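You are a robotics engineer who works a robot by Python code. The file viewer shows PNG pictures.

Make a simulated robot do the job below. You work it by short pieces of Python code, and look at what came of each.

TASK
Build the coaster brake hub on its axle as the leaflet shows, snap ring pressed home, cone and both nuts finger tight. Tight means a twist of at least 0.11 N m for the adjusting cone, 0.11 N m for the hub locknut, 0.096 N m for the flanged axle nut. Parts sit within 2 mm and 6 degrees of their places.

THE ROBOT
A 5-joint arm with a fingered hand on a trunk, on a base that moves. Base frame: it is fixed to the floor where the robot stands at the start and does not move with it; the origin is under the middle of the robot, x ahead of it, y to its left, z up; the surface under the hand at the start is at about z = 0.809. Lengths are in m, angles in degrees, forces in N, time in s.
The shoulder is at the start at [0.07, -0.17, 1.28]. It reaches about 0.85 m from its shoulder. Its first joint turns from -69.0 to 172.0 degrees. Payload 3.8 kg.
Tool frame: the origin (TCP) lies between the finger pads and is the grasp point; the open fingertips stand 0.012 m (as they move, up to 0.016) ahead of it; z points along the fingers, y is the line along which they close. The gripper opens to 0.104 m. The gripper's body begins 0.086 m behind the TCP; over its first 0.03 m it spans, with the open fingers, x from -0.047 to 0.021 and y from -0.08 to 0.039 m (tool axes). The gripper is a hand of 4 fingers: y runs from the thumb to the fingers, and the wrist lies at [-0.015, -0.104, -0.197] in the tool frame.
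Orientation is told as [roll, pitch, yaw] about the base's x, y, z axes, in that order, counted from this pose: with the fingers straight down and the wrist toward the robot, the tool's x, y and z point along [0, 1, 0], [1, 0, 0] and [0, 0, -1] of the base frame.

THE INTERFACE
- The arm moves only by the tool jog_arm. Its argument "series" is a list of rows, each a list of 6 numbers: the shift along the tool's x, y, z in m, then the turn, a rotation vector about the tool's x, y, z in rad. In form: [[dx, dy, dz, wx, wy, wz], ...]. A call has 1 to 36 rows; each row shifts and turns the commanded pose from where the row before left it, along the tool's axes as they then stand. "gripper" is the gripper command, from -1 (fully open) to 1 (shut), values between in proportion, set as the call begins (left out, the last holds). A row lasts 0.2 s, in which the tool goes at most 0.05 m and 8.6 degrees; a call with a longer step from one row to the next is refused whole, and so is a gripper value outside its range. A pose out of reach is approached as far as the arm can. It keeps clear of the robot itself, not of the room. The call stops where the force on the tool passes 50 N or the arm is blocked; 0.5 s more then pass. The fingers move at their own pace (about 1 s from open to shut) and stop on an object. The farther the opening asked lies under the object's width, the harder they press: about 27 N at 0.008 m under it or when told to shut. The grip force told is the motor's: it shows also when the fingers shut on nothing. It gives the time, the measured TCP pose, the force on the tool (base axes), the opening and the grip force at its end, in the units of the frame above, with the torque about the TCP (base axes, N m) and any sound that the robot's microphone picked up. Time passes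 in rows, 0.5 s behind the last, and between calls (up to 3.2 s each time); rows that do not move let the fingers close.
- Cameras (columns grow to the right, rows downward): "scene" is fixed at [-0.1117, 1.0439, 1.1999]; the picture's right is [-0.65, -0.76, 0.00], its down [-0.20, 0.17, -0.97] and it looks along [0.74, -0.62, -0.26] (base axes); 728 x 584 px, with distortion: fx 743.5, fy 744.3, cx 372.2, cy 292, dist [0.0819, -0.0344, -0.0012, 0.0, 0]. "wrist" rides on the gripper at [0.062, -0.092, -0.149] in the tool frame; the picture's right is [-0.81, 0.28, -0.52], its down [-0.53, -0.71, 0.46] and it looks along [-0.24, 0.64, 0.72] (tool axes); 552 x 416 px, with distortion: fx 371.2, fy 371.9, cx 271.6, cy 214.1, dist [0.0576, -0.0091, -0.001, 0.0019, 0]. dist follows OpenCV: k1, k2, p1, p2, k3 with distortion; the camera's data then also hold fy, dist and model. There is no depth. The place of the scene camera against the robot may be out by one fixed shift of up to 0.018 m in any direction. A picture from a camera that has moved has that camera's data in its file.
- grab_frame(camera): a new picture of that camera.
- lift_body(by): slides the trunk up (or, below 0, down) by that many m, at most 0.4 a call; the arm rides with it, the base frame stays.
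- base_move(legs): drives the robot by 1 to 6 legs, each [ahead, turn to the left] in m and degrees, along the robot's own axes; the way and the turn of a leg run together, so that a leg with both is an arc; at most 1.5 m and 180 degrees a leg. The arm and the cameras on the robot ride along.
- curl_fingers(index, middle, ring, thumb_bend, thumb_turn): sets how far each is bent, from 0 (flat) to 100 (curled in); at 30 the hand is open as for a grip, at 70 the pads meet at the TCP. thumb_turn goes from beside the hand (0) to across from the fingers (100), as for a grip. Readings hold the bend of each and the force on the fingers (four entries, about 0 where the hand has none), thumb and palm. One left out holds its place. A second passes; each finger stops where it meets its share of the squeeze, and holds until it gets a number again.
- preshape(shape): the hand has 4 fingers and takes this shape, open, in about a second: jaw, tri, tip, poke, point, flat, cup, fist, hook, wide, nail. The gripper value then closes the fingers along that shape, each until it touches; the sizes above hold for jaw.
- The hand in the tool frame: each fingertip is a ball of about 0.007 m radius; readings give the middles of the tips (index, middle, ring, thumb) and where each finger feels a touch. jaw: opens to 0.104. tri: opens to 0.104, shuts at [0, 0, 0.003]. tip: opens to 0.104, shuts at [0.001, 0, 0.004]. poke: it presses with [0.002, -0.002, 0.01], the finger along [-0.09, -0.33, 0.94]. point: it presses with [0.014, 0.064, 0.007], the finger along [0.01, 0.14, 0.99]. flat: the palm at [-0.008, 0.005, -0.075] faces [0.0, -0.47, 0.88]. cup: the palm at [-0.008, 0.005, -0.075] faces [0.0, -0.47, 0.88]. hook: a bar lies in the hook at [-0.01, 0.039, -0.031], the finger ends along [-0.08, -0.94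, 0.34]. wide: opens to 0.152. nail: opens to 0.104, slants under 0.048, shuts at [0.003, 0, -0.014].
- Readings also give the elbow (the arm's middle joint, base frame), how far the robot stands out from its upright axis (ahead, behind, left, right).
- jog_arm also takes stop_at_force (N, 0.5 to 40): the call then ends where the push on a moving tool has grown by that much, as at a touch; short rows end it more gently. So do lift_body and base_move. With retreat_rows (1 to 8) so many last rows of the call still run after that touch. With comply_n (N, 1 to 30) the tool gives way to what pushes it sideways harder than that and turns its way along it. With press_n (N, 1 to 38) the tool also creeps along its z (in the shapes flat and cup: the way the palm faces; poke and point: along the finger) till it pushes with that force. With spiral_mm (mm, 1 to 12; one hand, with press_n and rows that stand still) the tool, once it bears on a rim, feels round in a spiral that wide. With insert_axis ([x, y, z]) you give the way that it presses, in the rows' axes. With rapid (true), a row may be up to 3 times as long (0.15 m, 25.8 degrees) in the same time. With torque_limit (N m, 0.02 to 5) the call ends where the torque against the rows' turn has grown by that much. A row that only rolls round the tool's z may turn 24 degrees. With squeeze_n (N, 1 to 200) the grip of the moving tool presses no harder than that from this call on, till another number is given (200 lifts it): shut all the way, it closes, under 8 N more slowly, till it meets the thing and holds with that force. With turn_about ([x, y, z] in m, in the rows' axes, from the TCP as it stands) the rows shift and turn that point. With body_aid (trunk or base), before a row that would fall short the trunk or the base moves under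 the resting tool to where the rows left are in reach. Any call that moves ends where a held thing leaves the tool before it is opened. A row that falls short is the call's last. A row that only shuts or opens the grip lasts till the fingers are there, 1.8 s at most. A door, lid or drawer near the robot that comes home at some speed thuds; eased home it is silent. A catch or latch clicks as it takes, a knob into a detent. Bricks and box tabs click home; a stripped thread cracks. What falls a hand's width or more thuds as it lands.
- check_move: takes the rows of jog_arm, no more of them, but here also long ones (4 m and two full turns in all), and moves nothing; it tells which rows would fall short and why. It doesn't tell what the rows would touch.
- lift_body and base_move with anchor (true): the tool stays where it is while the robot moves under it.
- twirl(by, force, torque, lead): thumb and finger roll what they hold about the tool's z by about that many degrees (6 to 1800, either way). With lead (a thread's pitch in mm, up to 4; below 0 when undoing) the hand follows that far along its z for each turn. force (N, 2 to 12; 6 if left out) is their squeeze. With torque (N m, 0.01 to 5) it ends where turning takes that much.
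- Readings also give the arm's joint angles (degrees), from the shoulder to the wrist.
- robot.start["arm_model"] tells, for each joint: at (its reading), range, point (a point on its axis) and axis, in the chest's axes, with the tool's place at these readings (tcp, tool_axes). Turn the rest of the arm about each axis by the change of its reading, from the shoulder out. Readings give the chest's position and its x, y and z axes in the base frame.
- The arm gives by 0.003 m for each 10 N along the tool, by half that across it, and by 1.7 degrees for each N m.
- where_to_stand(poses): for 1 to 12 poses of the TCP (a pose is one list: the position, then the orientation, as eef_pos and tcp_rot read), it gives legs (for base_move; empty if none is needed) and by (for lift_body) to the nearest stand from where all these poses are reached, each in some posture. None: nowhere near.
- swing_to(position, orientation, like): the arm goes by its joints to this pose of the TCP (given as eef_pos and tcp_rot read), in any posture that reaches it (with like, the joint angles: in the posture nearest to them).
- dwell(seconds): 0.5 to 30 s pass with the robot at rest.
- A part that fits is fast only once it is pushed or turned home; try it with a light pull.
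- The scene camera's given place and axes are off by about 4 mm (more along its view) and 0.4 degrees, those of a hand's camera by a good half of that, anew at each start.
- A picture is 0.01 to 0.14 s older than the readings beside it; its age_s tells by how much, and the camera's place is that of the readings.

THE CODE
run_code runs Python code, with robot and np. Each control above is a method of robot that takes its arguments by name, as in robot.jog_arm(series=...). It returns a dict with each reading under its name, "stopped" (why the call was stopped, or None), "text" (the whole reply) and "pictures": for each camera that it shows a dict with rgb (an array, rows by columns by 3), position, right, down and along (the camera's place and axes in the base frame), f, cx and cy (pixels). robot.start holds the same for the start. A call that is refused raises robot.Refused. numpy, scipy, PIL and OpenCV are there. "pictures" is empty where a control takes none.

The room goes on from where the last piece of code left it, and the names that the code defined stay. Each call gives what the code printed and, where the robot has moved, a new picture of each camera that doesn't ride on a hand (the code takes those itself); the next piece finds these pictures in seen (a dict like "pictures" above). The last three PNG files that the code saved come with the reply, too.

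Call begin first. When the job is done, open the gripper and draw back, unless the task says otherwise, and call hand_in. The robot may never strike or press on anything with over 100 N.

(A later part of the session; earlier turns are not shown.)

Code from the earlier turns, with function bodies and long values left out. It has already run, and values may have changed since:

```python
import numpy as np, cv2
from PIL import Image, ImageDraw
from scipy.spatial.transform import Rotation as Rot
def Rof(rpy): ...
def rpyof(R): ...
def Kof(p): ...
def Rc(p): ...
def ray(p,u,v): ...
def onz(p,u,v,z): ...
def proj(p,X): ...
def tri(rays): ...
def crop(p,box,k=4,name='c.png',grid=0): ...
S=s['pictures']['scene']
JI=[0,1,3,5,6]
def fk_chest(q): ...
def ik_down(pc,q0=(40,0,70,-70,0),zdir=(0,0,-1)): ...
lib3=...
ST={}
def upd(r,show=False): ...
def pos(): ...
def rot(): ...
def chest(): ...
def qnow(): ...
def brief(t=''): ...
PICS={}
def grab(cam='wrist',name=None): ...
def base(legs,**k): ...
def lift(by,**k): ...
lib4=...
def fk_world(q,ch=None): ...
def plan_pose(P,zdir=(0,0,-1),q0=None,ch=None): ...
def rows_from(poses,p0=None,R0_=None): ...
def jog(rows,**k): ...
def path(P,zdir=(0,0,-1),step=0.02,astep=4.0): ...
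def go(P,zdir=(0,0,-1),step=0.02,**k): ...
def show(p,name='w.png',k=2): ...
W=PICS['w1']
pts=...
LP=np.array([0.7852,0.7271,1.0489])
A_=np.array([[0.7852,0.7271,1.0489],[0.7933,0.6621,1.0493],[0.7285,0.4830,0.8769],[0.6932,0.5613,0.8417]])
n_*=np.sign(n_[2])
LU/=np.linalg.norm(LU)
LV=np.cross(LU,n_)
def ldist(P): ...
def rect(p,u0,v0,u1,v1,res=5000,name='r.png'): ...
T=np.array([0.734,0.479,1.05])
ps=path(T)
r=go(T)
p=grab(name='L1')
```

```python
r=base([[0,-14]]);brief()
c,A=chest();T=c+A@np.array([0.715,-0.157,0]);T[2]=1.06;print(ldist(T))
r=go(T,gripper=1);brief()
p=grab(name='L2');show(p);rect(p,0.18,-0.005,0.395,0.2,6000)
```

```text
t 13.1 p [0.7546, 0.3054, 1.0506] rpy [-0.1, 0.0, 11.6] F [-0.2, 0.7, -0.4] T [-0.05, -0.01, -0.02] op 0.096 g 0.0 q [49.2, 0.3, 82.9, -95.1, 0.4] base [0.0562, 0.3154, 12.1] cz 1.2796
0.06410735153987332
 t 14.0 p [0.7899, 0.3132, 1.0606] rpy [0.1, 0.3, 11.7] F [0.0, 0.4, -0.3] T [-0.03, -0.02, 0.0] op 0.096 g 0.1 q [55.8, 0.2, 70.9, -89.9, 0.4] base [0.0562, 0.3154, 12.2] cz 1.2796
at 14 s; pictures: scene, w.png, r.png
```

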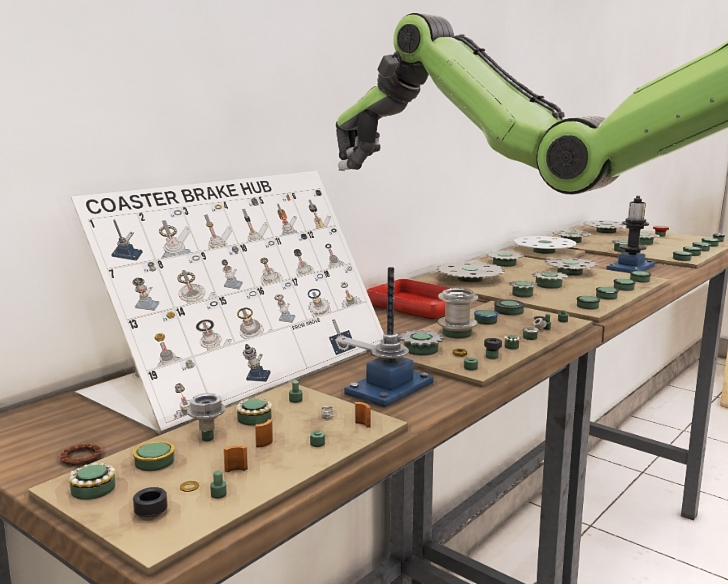

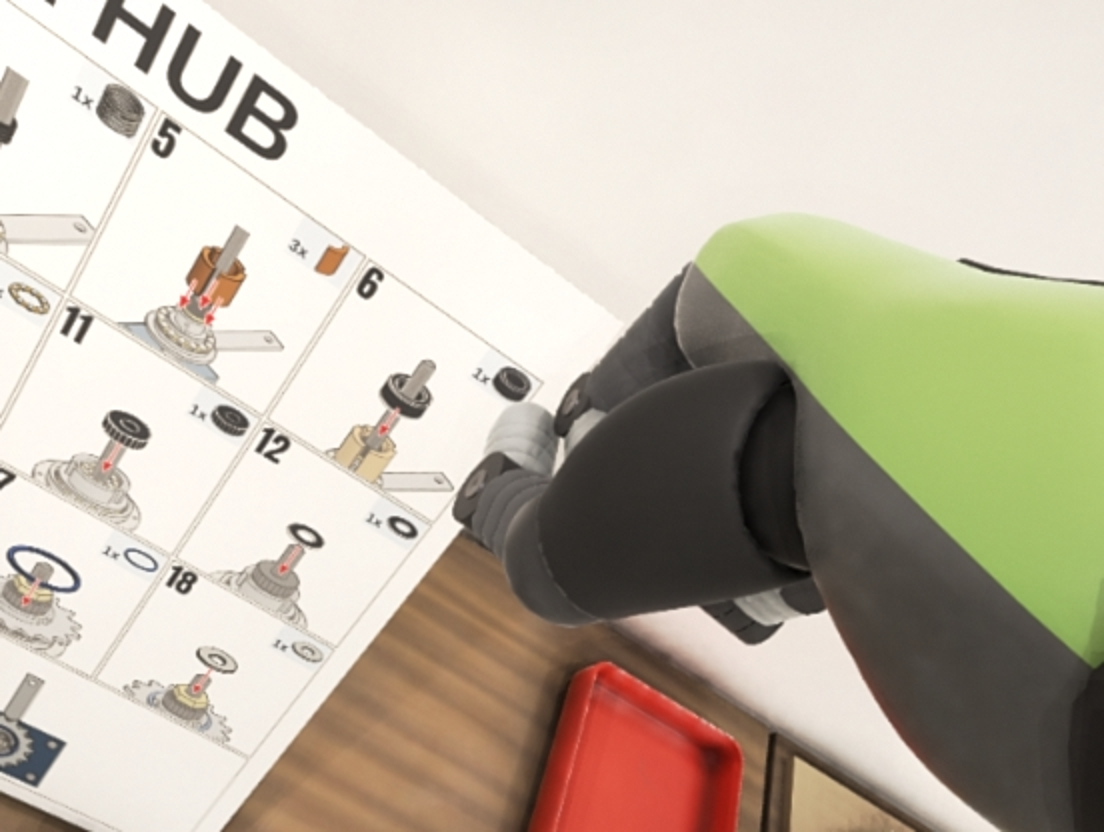

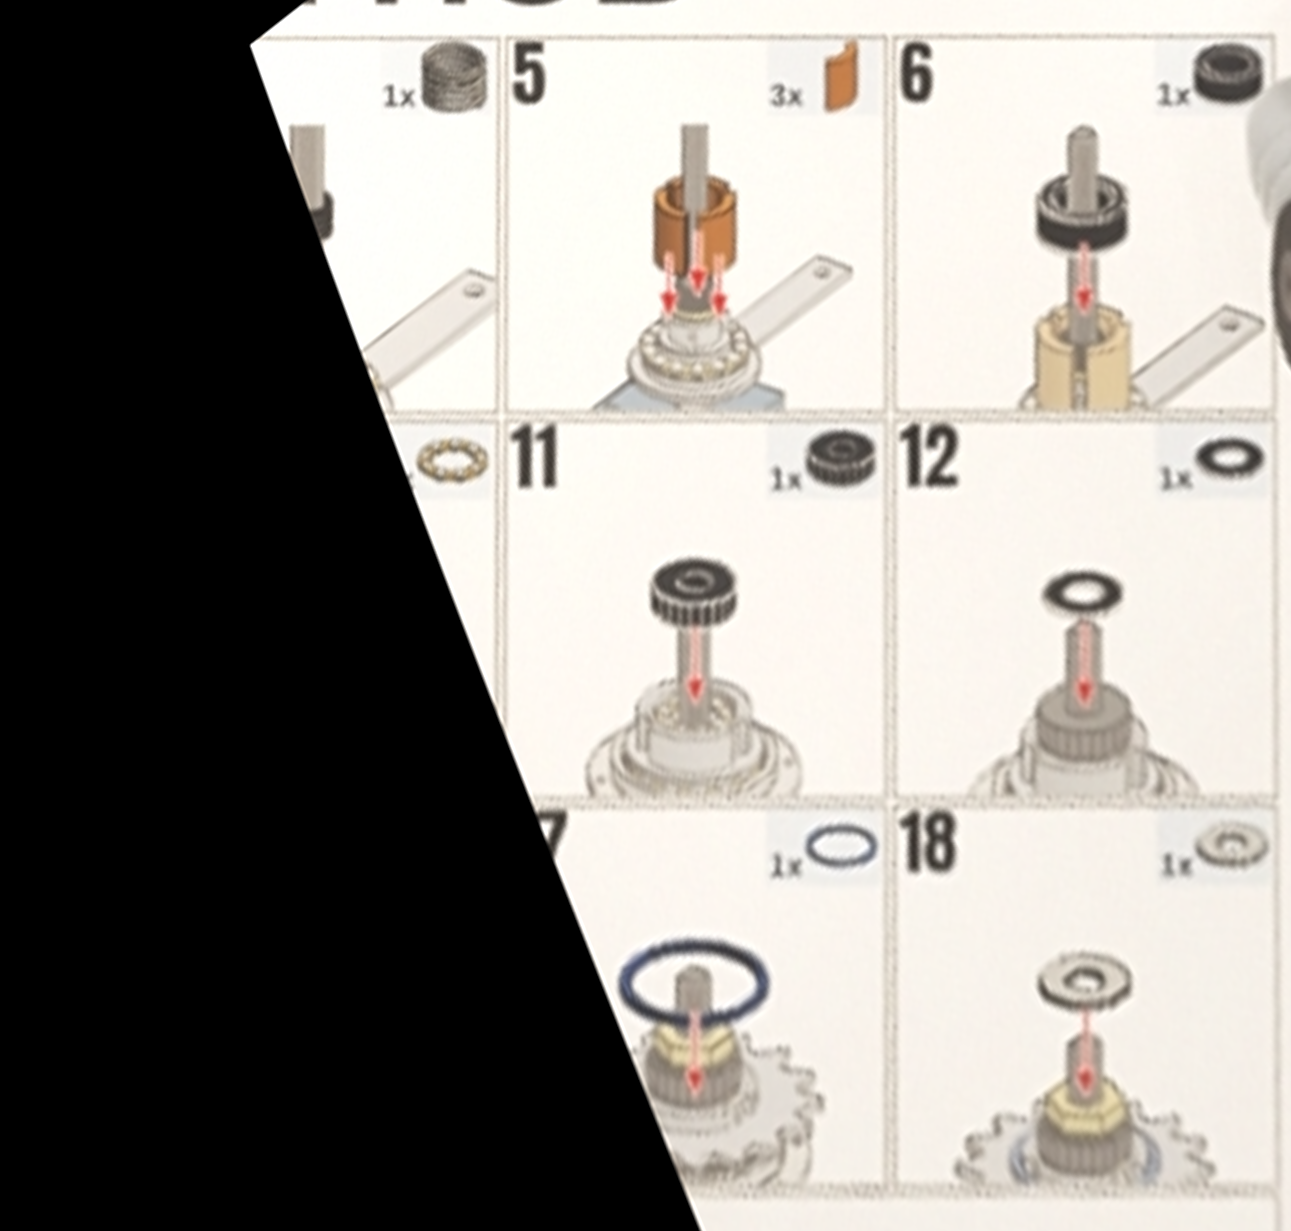

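```python
o,d=ray(S,390.5,267)
for y in (0.40,0.41,0.42): print(o+d*(y-o[1])/d[1])
r=base([[0,7]]);brief()
p=grab(name='L3');rect(p,0.13,-0.005,0.36,0.26,5000,'r1.png')
c,A=chest();T=c+A@np.array([0.69,-0.157,0]);T[2]=1.04
r=go(T);
r=base([[0,20]]);brief()
c,A=chest();T=c+A@np.array([0.69,-0.157,0]);T[2]=0.98;print(ldist(T))
r=go(T);brief()
p=grab(name='L4');show(p);rect(p,-0.005,0.06,0.23,0.27,5500,'r2.png')
```

```text
[0.61047601 0.4        0.97354718]
[0.59926036 0.41       0.97706252]
[0.5880447  0.42       0.98057786]
 t 15.3 p [0.7842, 0.4005, 1.0599] rpy [0.1, 0.2, 18.4] F [-1.0, 0.9, 0.9] T [-0.03, -0.06, 0.03] op 0.096 g 0.1 q [55.6, 0.2, 71.1, -89.8, 0.4] base [0.0561, 0.3137, 18.8] cz 1.2799
 t 17.6 p [0.6945, 0.6204, 1.0403] rpy [0.0, 0.1, 37.9] F [-0.1, 0.6, -0.2] T [0.0, 0.01, 0.03] op 0.096 g 0.0 q [49.6, 0.4, 79.7, -92.4, 0.3] base [0.0553, 0.316, 38.6] cz 1.2786
0.059463232366491654
 t 18.9 p [0.6953, 0.6202, 0.979] rpy [0.0, 0.1, 37.9] F [-0.5, 0.2, 0.6] T [0.0, 0.04, 0.01] op 0.096 g 0.1 q [44.3, 0.4, 76.3, -83.7, 0.4] base [0.0553, 0.316, 38.6] cz 1.2786
at 19 s; pictures: scene, r1.png, w.png, r2.png
```

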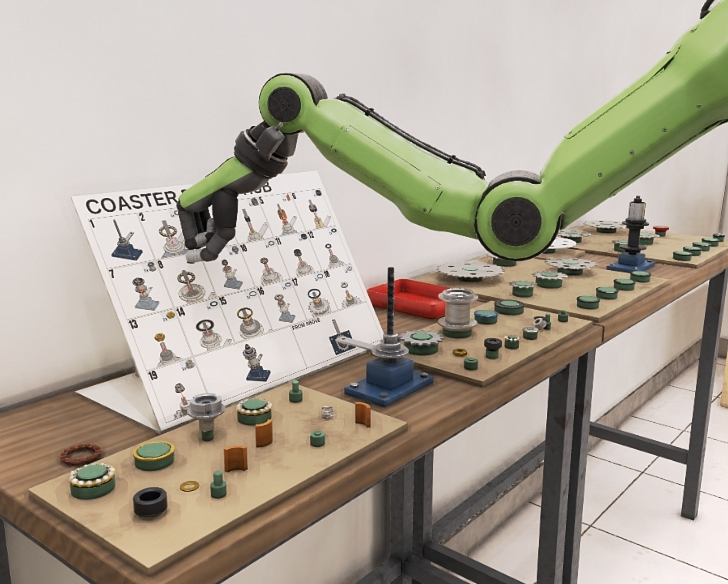

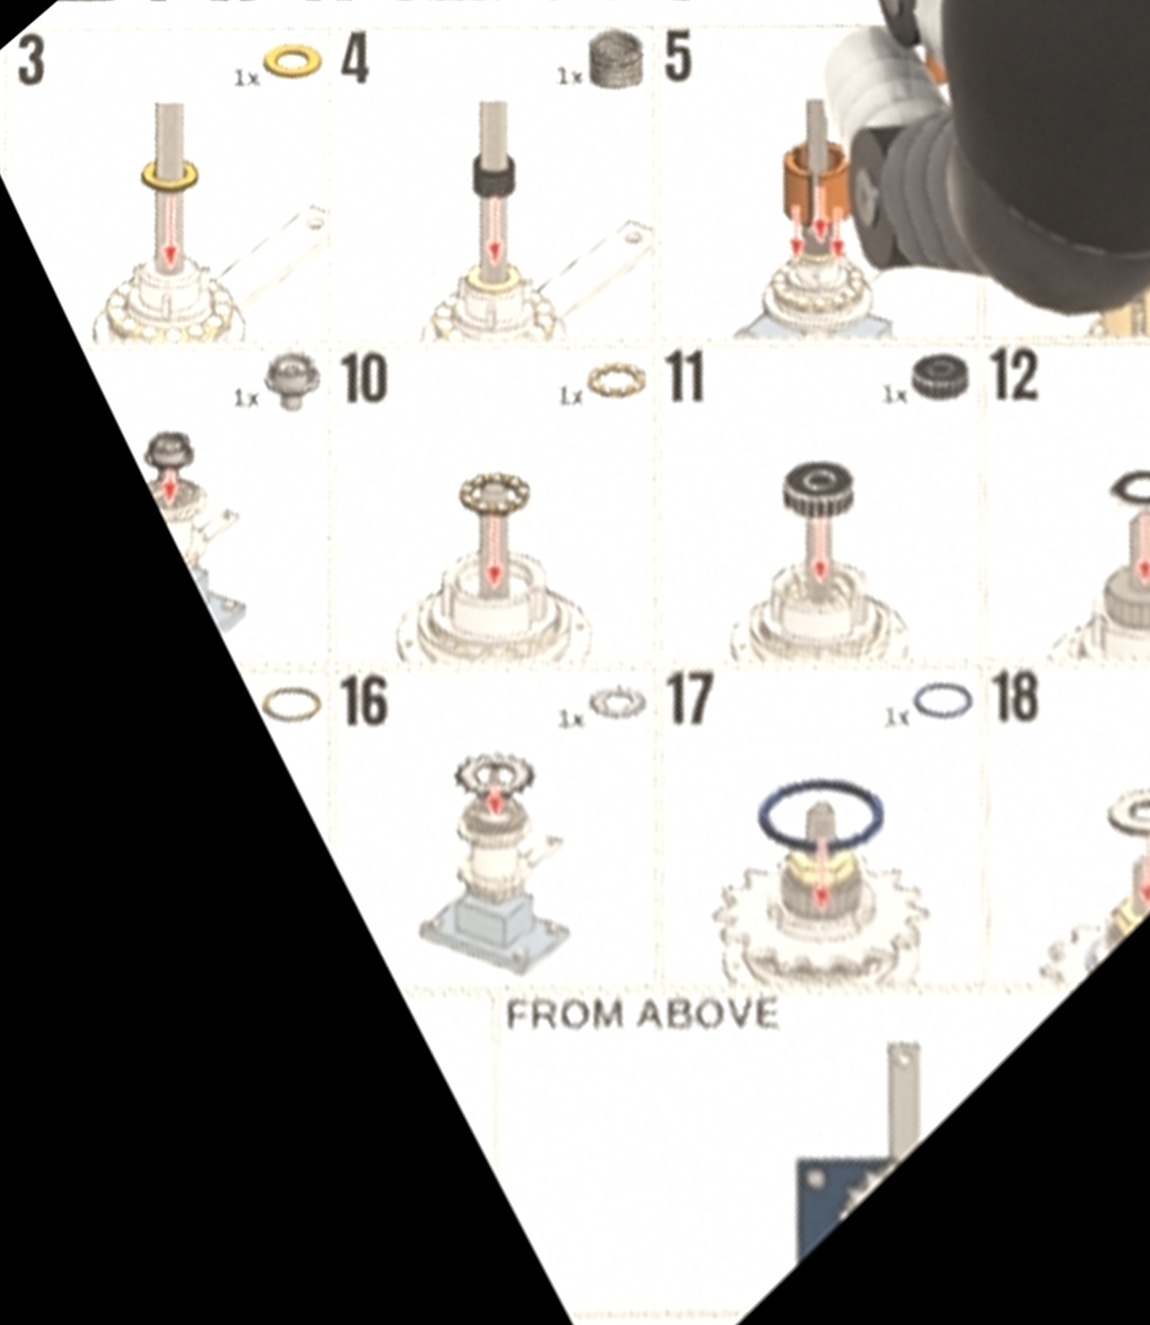

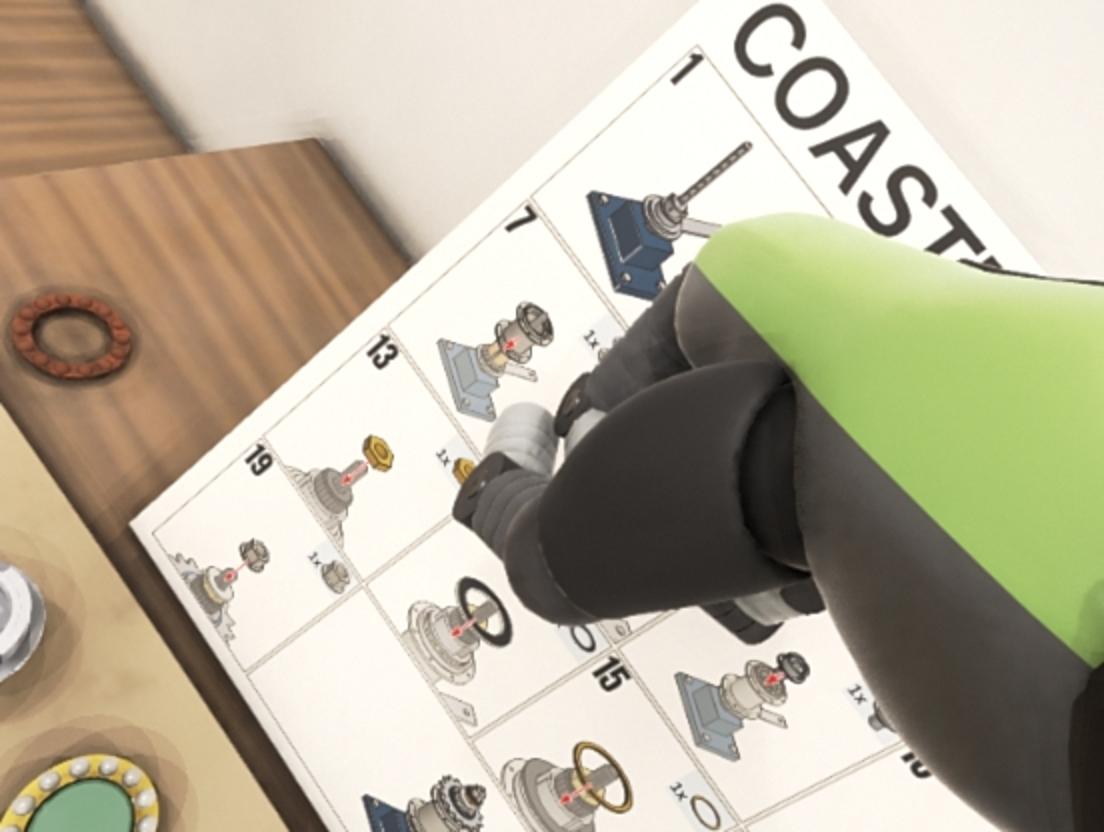

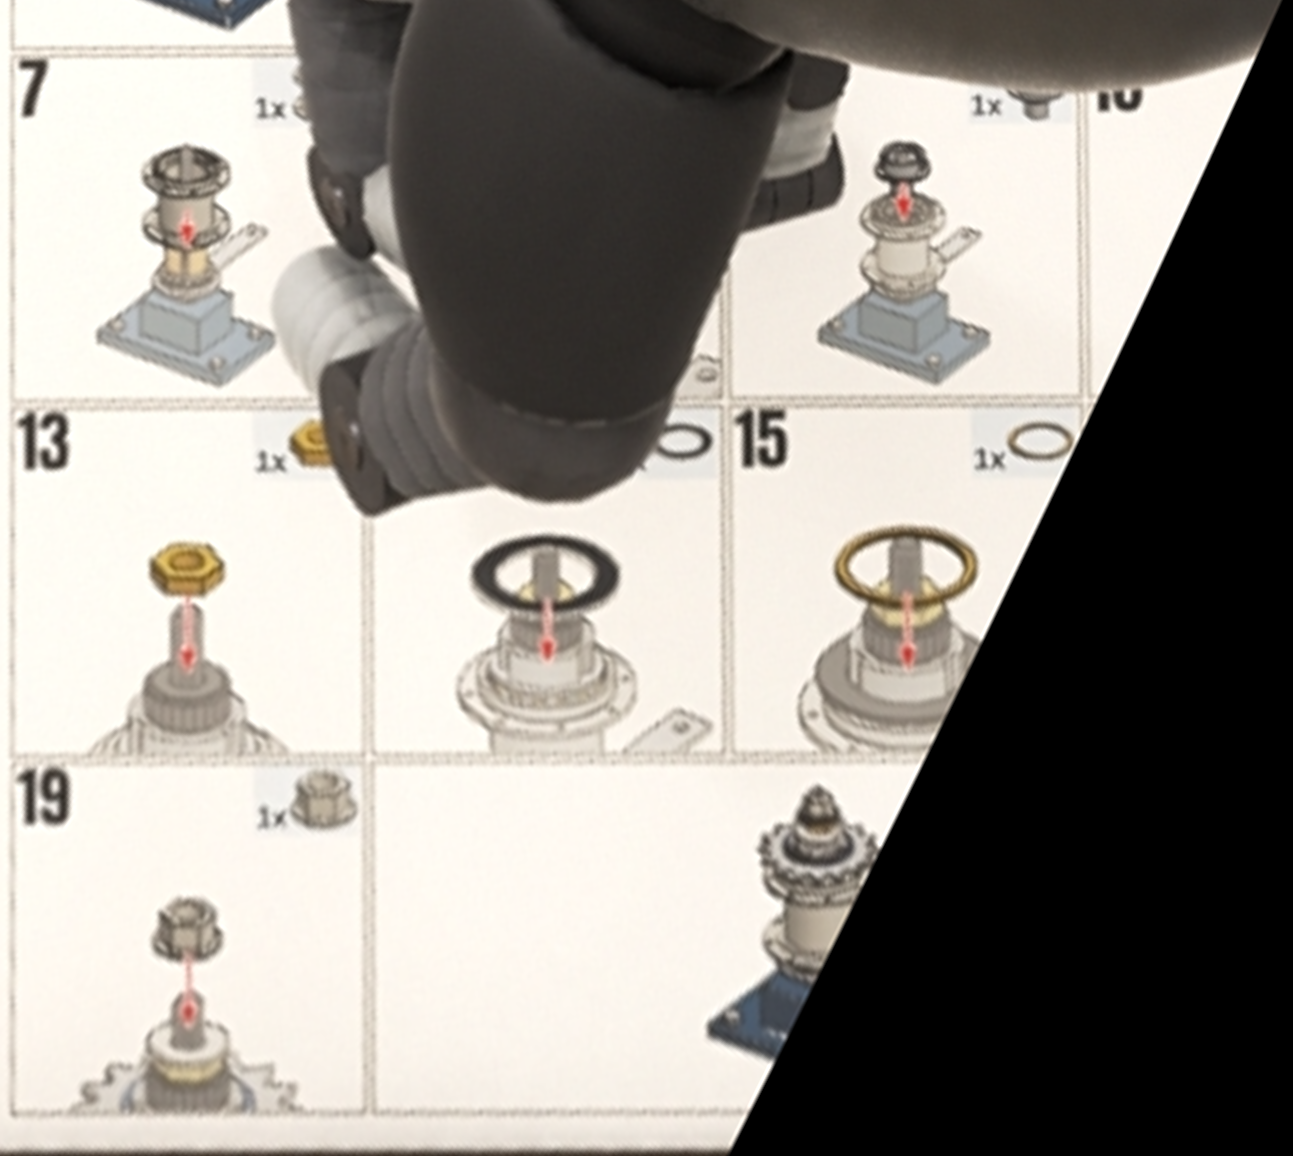

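```python
def cpt(x,y,z):
    c,A=chest();T=c+A@np.array([x,y,0]);T[2]=z;return T
go(cpt(0.66,-0.157,1.04));lift(0.06);brief()
go(cpt(0.54,-0.157,1.04));brief()
p=grab(name='s1');show(p,'s1.png')
base([[0,14]]);go(cpt(0.54,-0.157,0.96));brief()
p=grab(name='s2');show(p,'s2.png')
```

```text
t 21.4 p [0.6729, 0.6033, 1.1012] rpy [0.0, 0.1, 38.0] F [-0.5, 0.6, 0.7] T [-0.03, 0.02, 0.0] op 0.096 g 0.1 q [45.7, 0.3, 88.2, -97.0, 0.4] base [0.0553, 0.316, 38.6] cz 1.3392
 t 23.4 p [0.576, 0.5295, 1.0369] rpy [0.1, 0.1, 38.0] F [-1.0, -0.3, -0.4] T [0.03, 0.0, 0.04] op 0.096 g 0.1 q [23.1, 0.2, 116.6, -102.8, 0.5] base [0.0553, 0.316, 38.6] cz 1.3392
 t 26.7 p [0.5089, 0.6487, 0.9626] rpy [0.0, 0.1, 52.2] F [0.2, 0.3, -0.1] T [0.0, -0.03, -0.01] op 0.096 g 0.1 q [15.3, 0.1, 110.0, -88.4, 0.1] base [0.0577, 0.314, 52.3] cz 1.3392
at 27 s; pictures: scene, s1.png, s2.png
```

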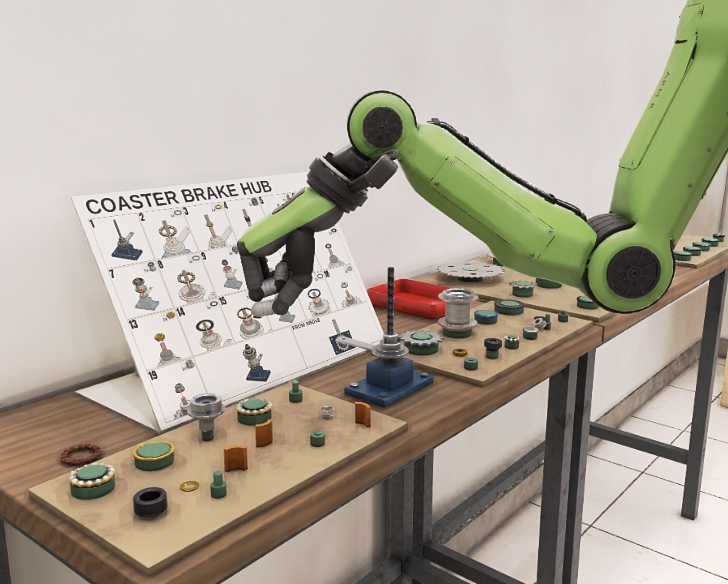

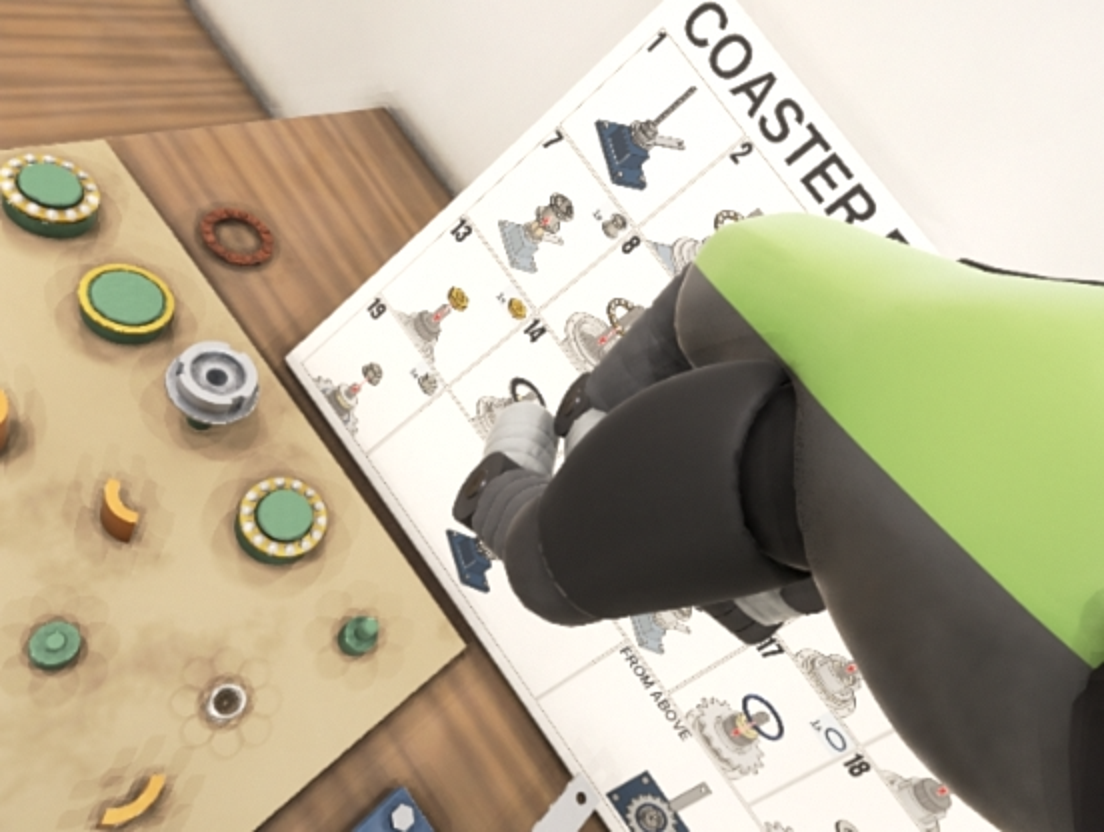

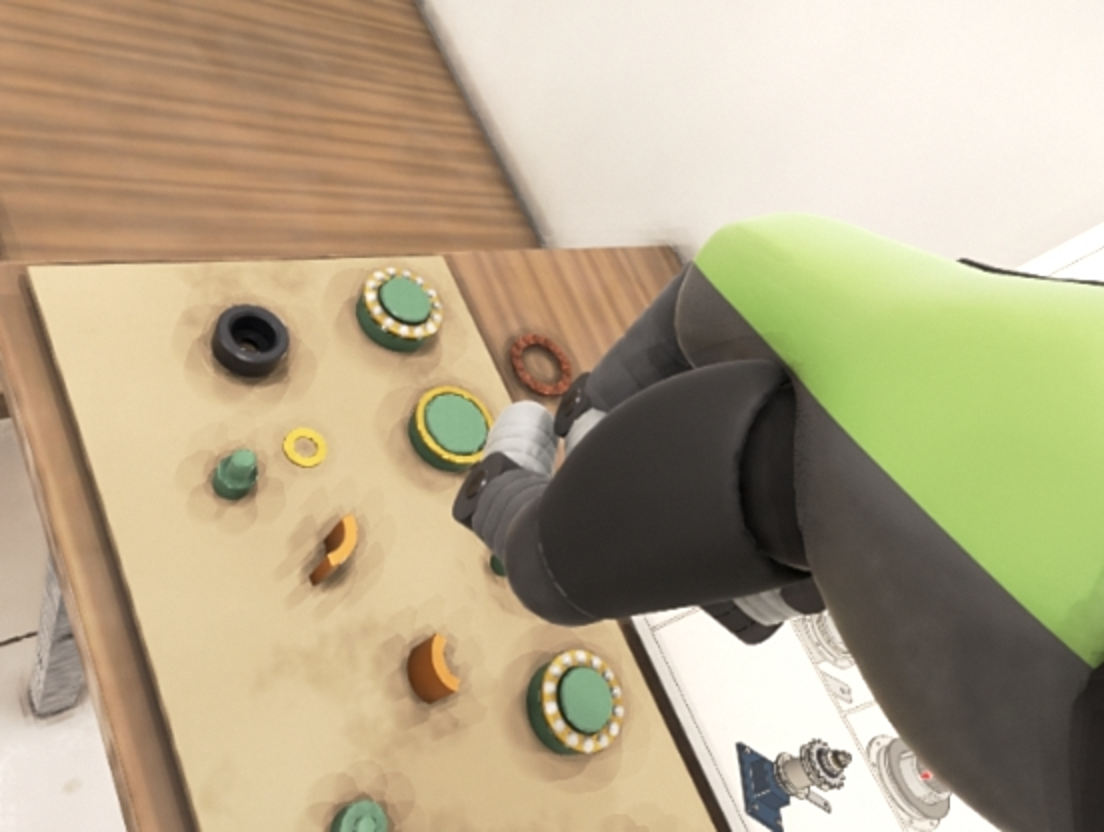

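```python
go(cpt(0.52,-0.157,1.04));brief()
base([[0,-32]]);brief()
p=grab(name='s3');show(p,'s1.png')
base([[0,-16]]);brief()
p=grab(name='s4');show(p,'s2.png')
base([[0,-16]]);go(cpt(0.54,-0.157,0.96));brief()
p=grab(name='s5');show(p,'s3.png')
```

```text
t 28.6 p [0.4961, 0.6306, 1.0407] rpy [0.1, 0.1, 51.9] F [0.6, 0.2, 0.0] T [0.01, -0.01, 0.02] op 0.096 g 0.1 q [20.6, 0.3, 121.6, -105.3, 0.5] base [0.0577, 0.314, 52.2] cz 1.3392
 t 30.9 p [0.5964, 0.3427, 1.0385] rpy [0.2, -0.1, 19.1] F [0.1, -0.3, -0.4] T [-0.01, -0.01, -0.02] op 0.096 g 0.1 q [20.5, 0.3, 121.5, -104.9, 0.9] base [0.054, 0.3162, 19.8] cz 1.3392
 t 32.5 p [0.5849, 0.1965, 1.0395] rpy [0.3, -0.2, 3.2] F [-0.2, 0.4, 0.2] T [-0.02, -0.03, -0.02] op 0.096 g 0.0 q [20.4, 0.3, 121.5, -104.8, 0.9] base [0.0549, 0.3171, 4.0] cz 1.3392
 t 35.9 p [0.5537, 0.0493, 0.9621] rpy [0.1, 0.0, -12.3] F [-0.3, 0.3, 1.1] T [0.02, 0.03, 0.02] op 0.096 g 0.1 q [15.4, 0.2, 109.8, -88.3, 0.5] base [0.0542, 0.3183, -12.1] cz 1.3392
at 36 s; pictures: scene, s1.png, s2.png, s3.png
```

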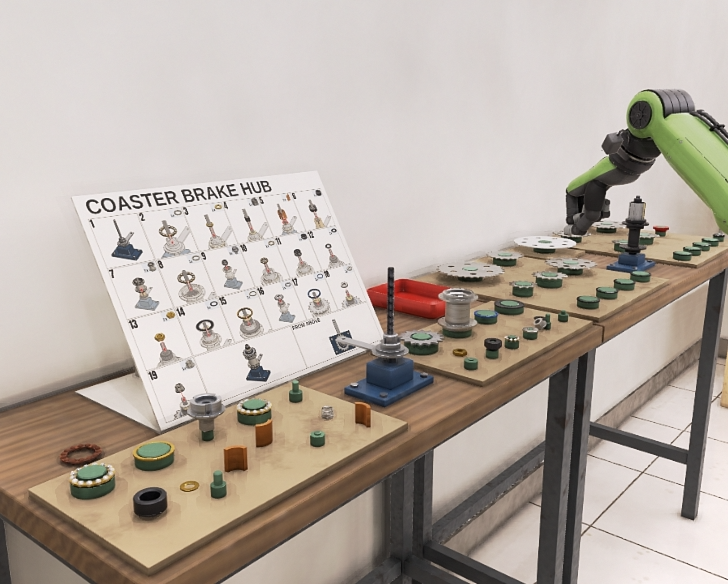

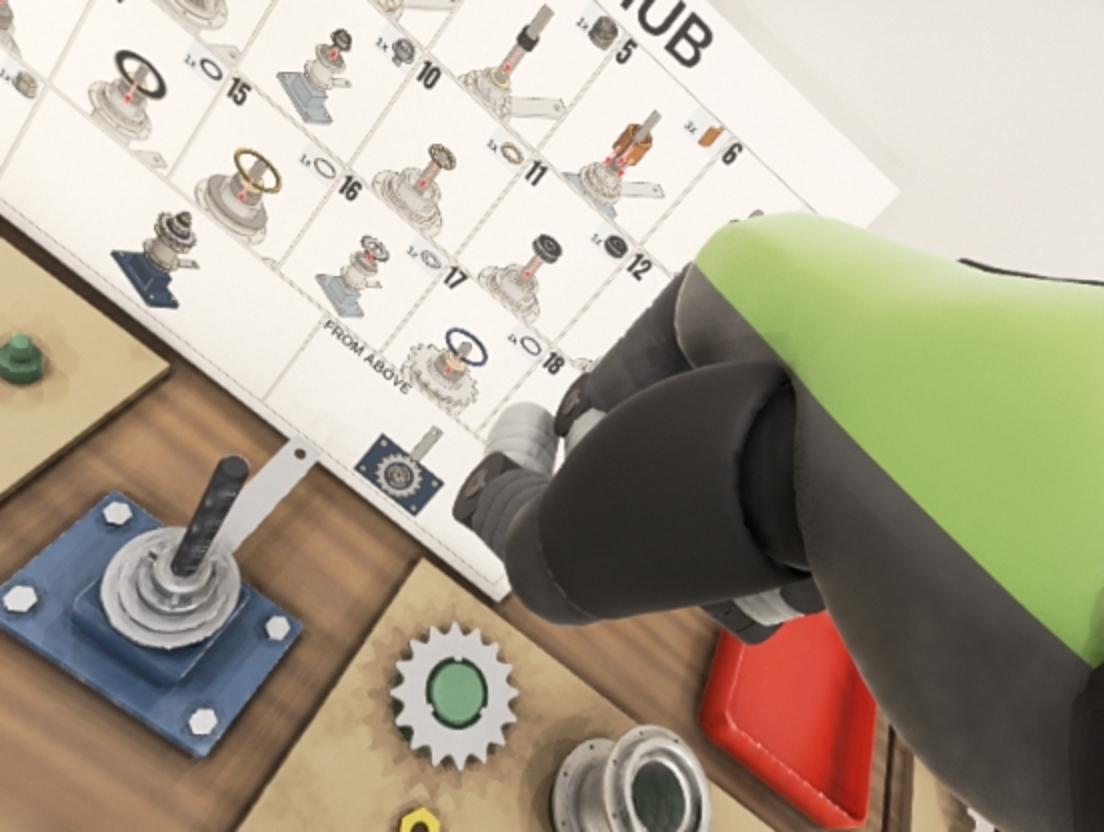

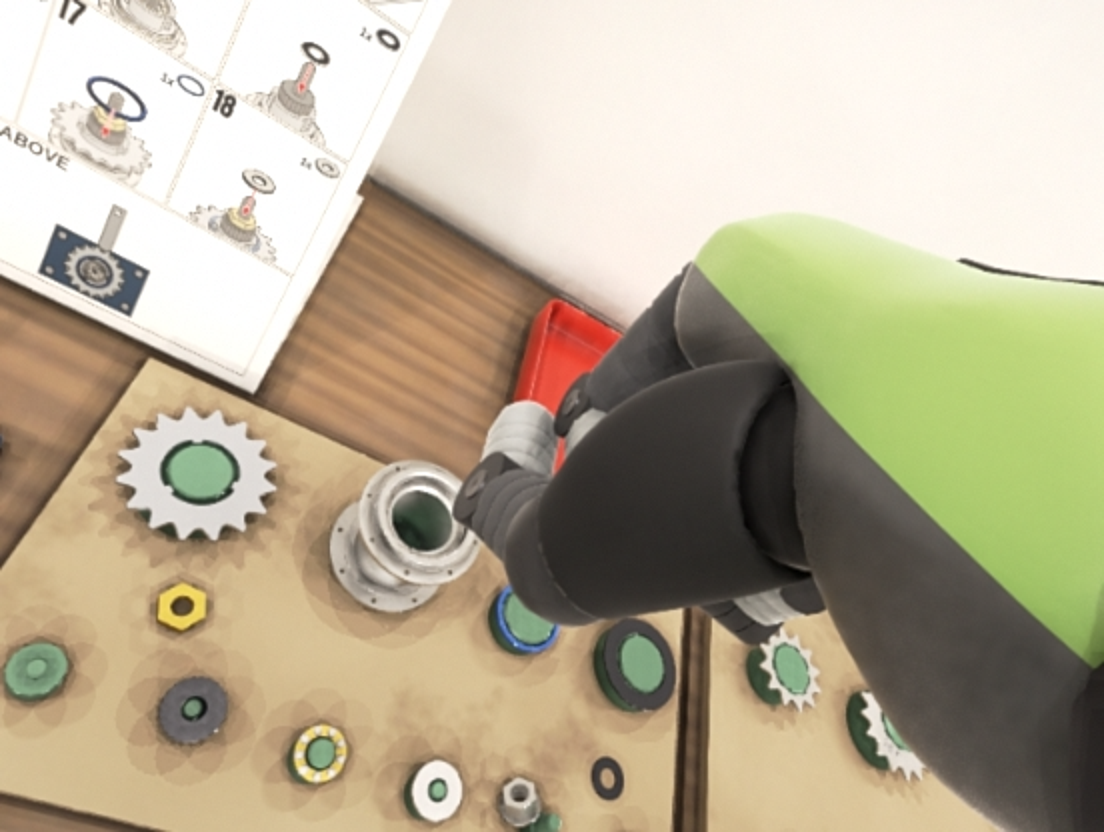

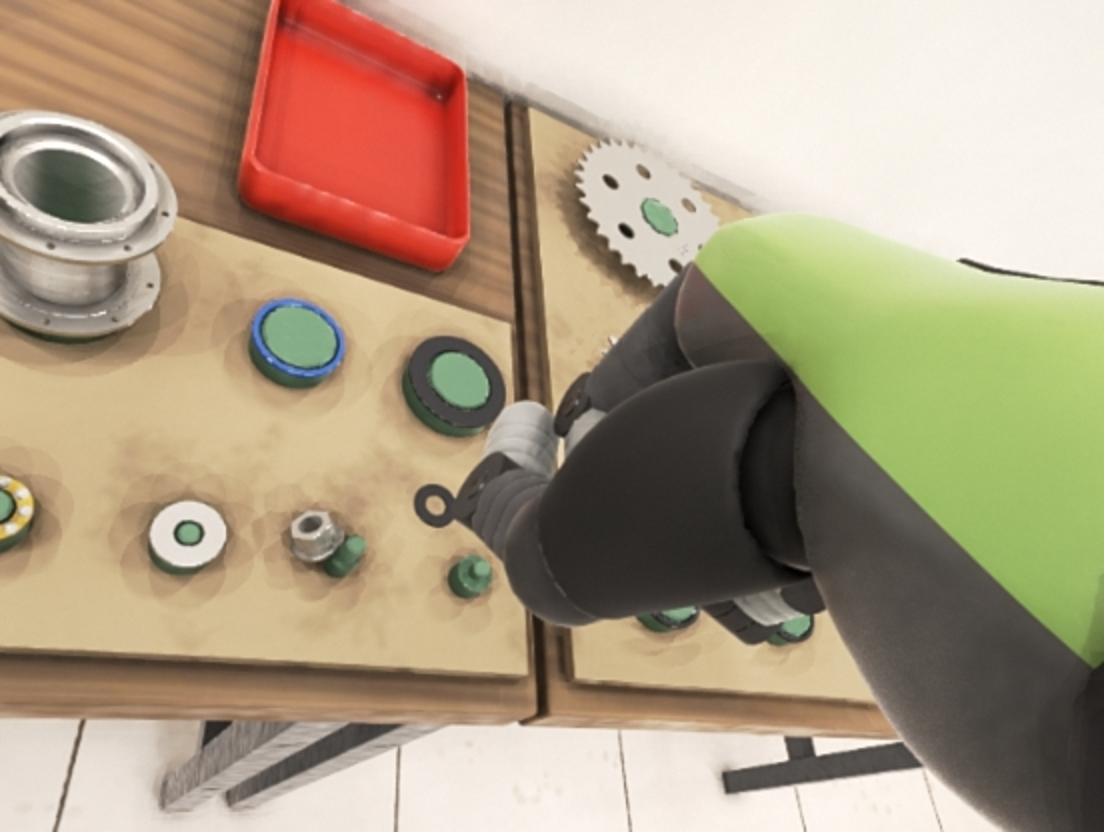

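```python
for n,p in PICS.items():
    o=p['R'].T@(p['position']-p['tcp']);Rr=p['R'].T@Rc(p)
    print(n,(o*1000).round(1),Rot.from_matrix(Rr).as_euler('xyz',degrees=True).round(2))
for i in range(3):
    r=upd(robot.dwell(seconds=0.5));p=grab();print(ST['eef_pos'],ST['tcp_rot'],p['position'],p['along'],ST['chest position'])
for i in range(6):
    r=jog([[0,0,0.005*(-1)**i,0,0,0]]);p=grab();print(ST['eef_pos'],ST['tcp_rot'],p['position'],p['along'],ST['chest position'],ST['robot x, y, heading'],qnow())
```

```text
w1 [  60.2  -91.7 -150.9] [ 32.16  31.08 161.33]
L1 [  61.8  -91.6 -149.8] [ 32.09  31.21 161.3 ]
L2 [  62.6  -94.8 -149.3] [ 32.29  31.1  161.3 ]
L3 [  61.3  -93.3 -150.2] [ 32.22  31.18 161.06]
L4 [  62.6  -91.1 -147.8] [ 31.97  31.23 161.19]
s1 [  61.2  -91.6 -149.5] [ 32.24  31.2  161.29]
s2 [  60.6  -93.  -147.5] [ 32.32  31.22 161.34]
s3 [  62.1  -90.8 -149.3] [ 32.07  31.05 161.32]
s4 [  60.7  -90.6 -148.7] [ 32.02  31.24 161.24]
s5 [  62.7  -92.5 -148.5] [ 32.07  31.19 161.29]
[0.5537, 0.0492, 0.9622] [0.1, 0.0, -12.3] [0.4767 0.13   1.1108] [ 0.5768 -0.3757 -0.7253] [0.0551, 0.3154, 1.3392]
[0.5537, 0.0492, 0.9623] [0.0, 0.0, -12.3] [0.4767 0.13   1.1109] [ 0.5769 -0.3757 -0.7252] [0.0551, 0.3154, 1.3392]
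[0.5537, 0.0492, 0.9623] [0.0, 0.0, -12.3] [0.4767 0.13   1.1108] [ 0.5768 -0.3757 -0.7253] [0.0551, 0.3154, 1.3392]
[0.5521, 0.0492, 0.9565] [0.0, 0.0, -12.4] [0.4762 0.1303 1.1051] [ 0.5767 -0.3761 -0.7253] [0.0551, 0.3154, 1.3392] [0.0542, 0.3183, -12.1] [ 14.8   0.3 109.6 -87.4   0.5]
[0.5529, 0.049, 0.9617] [0.0, 0.0, -12.4] [0.476  0.1288 1.1096] [ 0.5765 -0.3765 -0.7252] [0.0551, 0.3154, 1.3392] [0.0542, 0.3183, -12.1] [ 15.1   0.3 110.1 -88.3   0.5]
[0.5511, 0.0501, 0.9564] [0.0, 0.0, -12.3] [0.4745 0.1305 1.1047] [ 0.5773 -0.3776 -0.724 ] [0.0551, 0.3154, 1.3392] [0.0542, 0.3183, -12.1] [ 14.6   0.3 109.8 -87.4   0.5]
[0.55, 0.0486, 0.96] [0.0, 0.0, -12.4] [0.4739 0.1284 1.1101] [ 0.5757 -0.377  -0.7257] [0.0551, 0.3154, 1.3392] [0.0542, 0.3183, -12.1] [ 14.9   0.3 110.2 -88.2   0.5]
[0.5517, 0.0501, 0.9559] [0.0, 0.0, -12.4] [0.4744 0.1294 1.1055] [ 0.5766 -0.3779 -0.7245] [0.0551, 0.3154, 1.3392] [0.0542, 0.3183, -12.1] [ 14.6   0.3 109.7 -87.3   0.5]
[0.5495, 0.0494, 0.9605] [0.0, 0.0, -12.4] [0.4754 0.129  1.1084] [ 0.5777 -0.3775 -0.7237] [0.0552, 0.3154, 1.3392] [0.0542, 0.3183, -12.1] [ 14.9   0.3 110.2 -88.1   0.5]
at 41 s; pictures: scene
```

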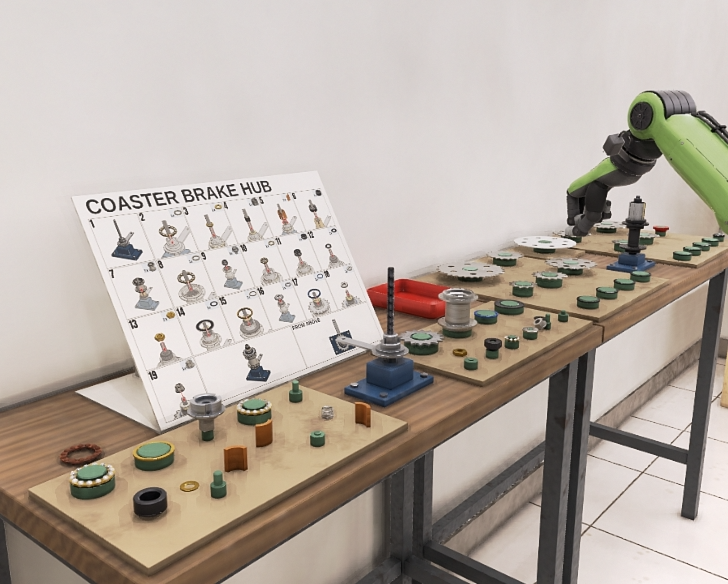

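```python
def shift(a,b,box=(20,120,220,330)):
    g=lambda p:cv2.cvtColor(p['rgb'],cv2.COLOR_RGB2GRAY)[box[1]:box[3],box[0]:box[2]].astype(np.float32)
    M=np.eye(2,3,dtype=np.float32)
    _,M=cv2.findTransformECC(g(a),g(b),M,cv2.MOTION_TRANSLATION,(3,100,1e-6),None,3)
    return M[:,2].round(2)
p0=grab()
for i in range(4):
    r=jog([[0,0,0,0,0,0]]);p=grab();print('zero',ST['eef_pos'],shift(p0,p),qnow())
for i in range(4):
    r=jog([[0,0,0.004,0,0,0],[0,0,-0.004,0,0,0],[0]*6]);p=grab();print('updown',ST['eef_pos'],shift(p0,p),qnow())
for i in range(6):
    r=jog([[0,0.001*(1 if i<3 else -1),0,0,0,0]]);p=grab();print('y',ST['eef_pos'],shift(p0,p),qnow())
for i in range(6):
    r=jog([[0.001*(1 if i<3 else -1),0,0,0,0,0]]);p=grab();print('x',ST['eef_pos'],shift(p0,p),qnow(),ST['chest position'][2],ST['tcp_rot'])
X=onz(p0,120,225,0.81);R=rot()
for k in range(3): print(proj(p0,X-R[:,k]*0.001)-proj(p0,X))
```

```text
zero [0.5495, 0.0493, 0.9606] [-0.13 -0.02] [ 14.9   0.3 110.2 -88.1   0.5]
zero [0.5496, 0.0493, 0.9606] [-0.25  0.09] [ 14.9   0.3 110.1 -88.1   0.5]
zero [0.5496, 0.0493, 0.9606] [-0.28  0.14] [ 14.9   0.3 110.1 -88.1   0.5]
zero [0.5496, 0.0493, 0.9606] [-0.24  0.12] [ 14.9   0.3 110.1 -88.1   0.5]
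updown [0.5497, 0.0493, 0.961] [-0.45  0.42] [ 15.    0.3 110.2 -88.2   0.5]
updown [0.5499, 0.0491, 0.9608] [-0.64  0.35] [ 15.    0.3 110.1 -88.1   0.5]
updown [0.5525, 0.0497, 0.9588] [-0.27  1.07] [ 15.1   0.3 109.9 -88.    0.5]
updown [0.5504, 0.0484, 0.9598] [-1.38 -0.2 ] [ 15.    0.4 110.  -88.1   0.5]
y [0.5505, 0.0485, 0.9599] [-1.29  0.19] [ 15.    0.4 110.  -88.1   0.5]
y [0.5526, 0.0495, 0.9608] [-2.03  2.34] [ 15.3   0.3 109.8 -88.2   0.5]
y [0.5529, 0.0478, 0.9617] [-2.9   2.69] [ 15.4   0.4 109.6 -88.1   0.5]
y [0.5527, 0.0494, 0.9602] [-2.15  2.23] [ 15.3   0.3 109.8 -88.1   0.5]
y [0.5513, 0.0495, 0.9614] [0.27 1.34] [ 15.1   0.2 110.1 -88.2   0.5]
y [0.5513, 0.0495, 0.9613] [0.33 1.33] [ 15.    0.2 110.1 -88.2   0.5]
x [0.5513, 0.0496, 0.9613] [0.42 1.31] [ 15.    0.2 110.1 -88.2   0.5] 1.3392 [0.1, 0.0, -12.3]
x [0.5509, 0.0501, 0.9605] [2.22 1.94] [ 1.500e+01  1.000e-01  1.102e+02 -8.820e+01  4.000e-01] 1.3392 [0.2, 0.0, -12.3]
x [0.5531, 0.0526, 0.9607] [3.16 2.76] [ 15.    0.  110.1 -88.1   0.4] 1.3392 [0.2, 0.0, -12.2]
x [0.5523, 0.0519, 0.961] [2.05 1.97] [ 1.500e+01  1.000e-01  1.102e+02 -8.810e+01  4.000e-01] 1.3392 [0.2, 0.0, -12.3]
x [0.5499, 0.0494, 0.96] [1.26 0.13] [ 14.8   0.2 110.2 -88.    0.5] 1.3392 [0.1, 0.0, -12.3]
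x [0.5499, 0.0494, 0.9599] [1.22 0.03] [ 14.8   0.2 110.2 -88.    0.5] 1.3392 [0.1, 0.0, -12.3]
[[1.09587647 0.62204436]]
[[-0.64396276  0.87414935]]
[[ 0.27250966 -0.51794818]]
at 50 s; pictures: scene
```

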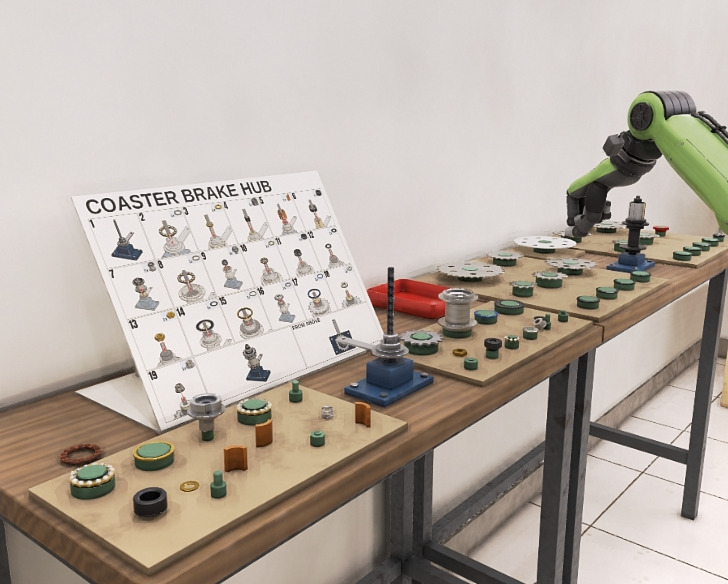

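```python
def T2(*obs):
    X,e=tri([ray(PICS[n] if isinstance(n,str) else n,(u-0.5)/2,(v-0.5)/2) for n,u,v in obs]);return X.round(4),np.round(np.array(e)*1000,1)
print('fnut',T2(('s4',519,796),('s5',312,524)))
print('bwash',T2(('s4',607,778),('s5',436,506)))
print('swash',T2(('s4',438,790),('s5',189,533)))
print('dust',T2(('s4',641,663),('s5',459,379)))
print('snap',T2(('s4',529,619),('s5',299,338)))
print('sprocket',T2(('s4',199,471),('s3',458,692)))
print('shell',T2(('s4',421,518),('s3',659,789),('s5',74,175)))
print('cage1',T2(('s1',50,184),('s2',406,299)))
print('cage2',T2(('s1',284,516),('s2',587,698)))
print('spacer',T2(('s1',128,298),('s2',457,422)))
print('axle',tri([ray(PICS['s3'],116.5,233.5),ray(S,390.5,268)]))
go(cpt(0.56,-0.157,0.90));brief()
p=grab(name='s6');show(p,'s1.png')
go(cpt(0.52,-0.21,0.88));brief()
p=grab(name='s7');show(p,'s2.png')
```

```text
fnut (array([0.6059, 0.084 , 0.8354]), array([0.1, 0.1]))
bwash (array([0.6426, 0.0294, 0.8181]), array([0.7, 0.7]))
swash (array([0.59  , 0.1233, 0.8328]), array([0.6, 0.6]))
dust (array([0.7049, 0.0363, 0.8342]), array([0.8, 0.8]))
snap (array([0.6882, 0.1127, 0.8356]), array([0.5, 0.5]))
sprocket (array([0.6597, 0.2971, 0.8341]), array([0.8, 0.8]))
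shell (array([0.68  , 0.2008, 0.8776]), array([1.3, 1.1, 1.5]))
cage1 (array([0.5701, 0.8256, 0.8324]), array([0.2, 0.2]))
cage2 (array([0.6067, 0.6203, 0.8342]), array([0.1, 0.1]))
spacer (array([0.5835, 0.7581, 0.8272]), array([0.1, 0.1]))
axle (array([0.58687024, 0.4204607 , 0.97930142]), [0.0004831981753497098, 0.0004831981753495997])
 t 51.1 p [0.5723, 0.0452, 0.901] rpy [0.0, 0.0, -12.4] F [-0.2, -0.1, -0.6] T [0.0, 0.0, -0.01] op 0.096 g 0.1 q [14.4, 0.3, 98.0, -75.4, 0.5] base [0.0542, 0.3183, -12.1] cz 1.3392
 t 52.4 p [0.5175, 0.0019, 0.8804] rpy [0.1, -0.1, -22.0] F [-1.0, -0.4, 0.5] T [-0.01, -0.01, -0.01] op 0.096 g 0.1 q [6.1, 7.0, 104.3, -73.9, 11.7] base [0.0542, 0.3183, -12.1] cz 1.3392
at 52 s; pictures: scene, s1.png, s2.png
```

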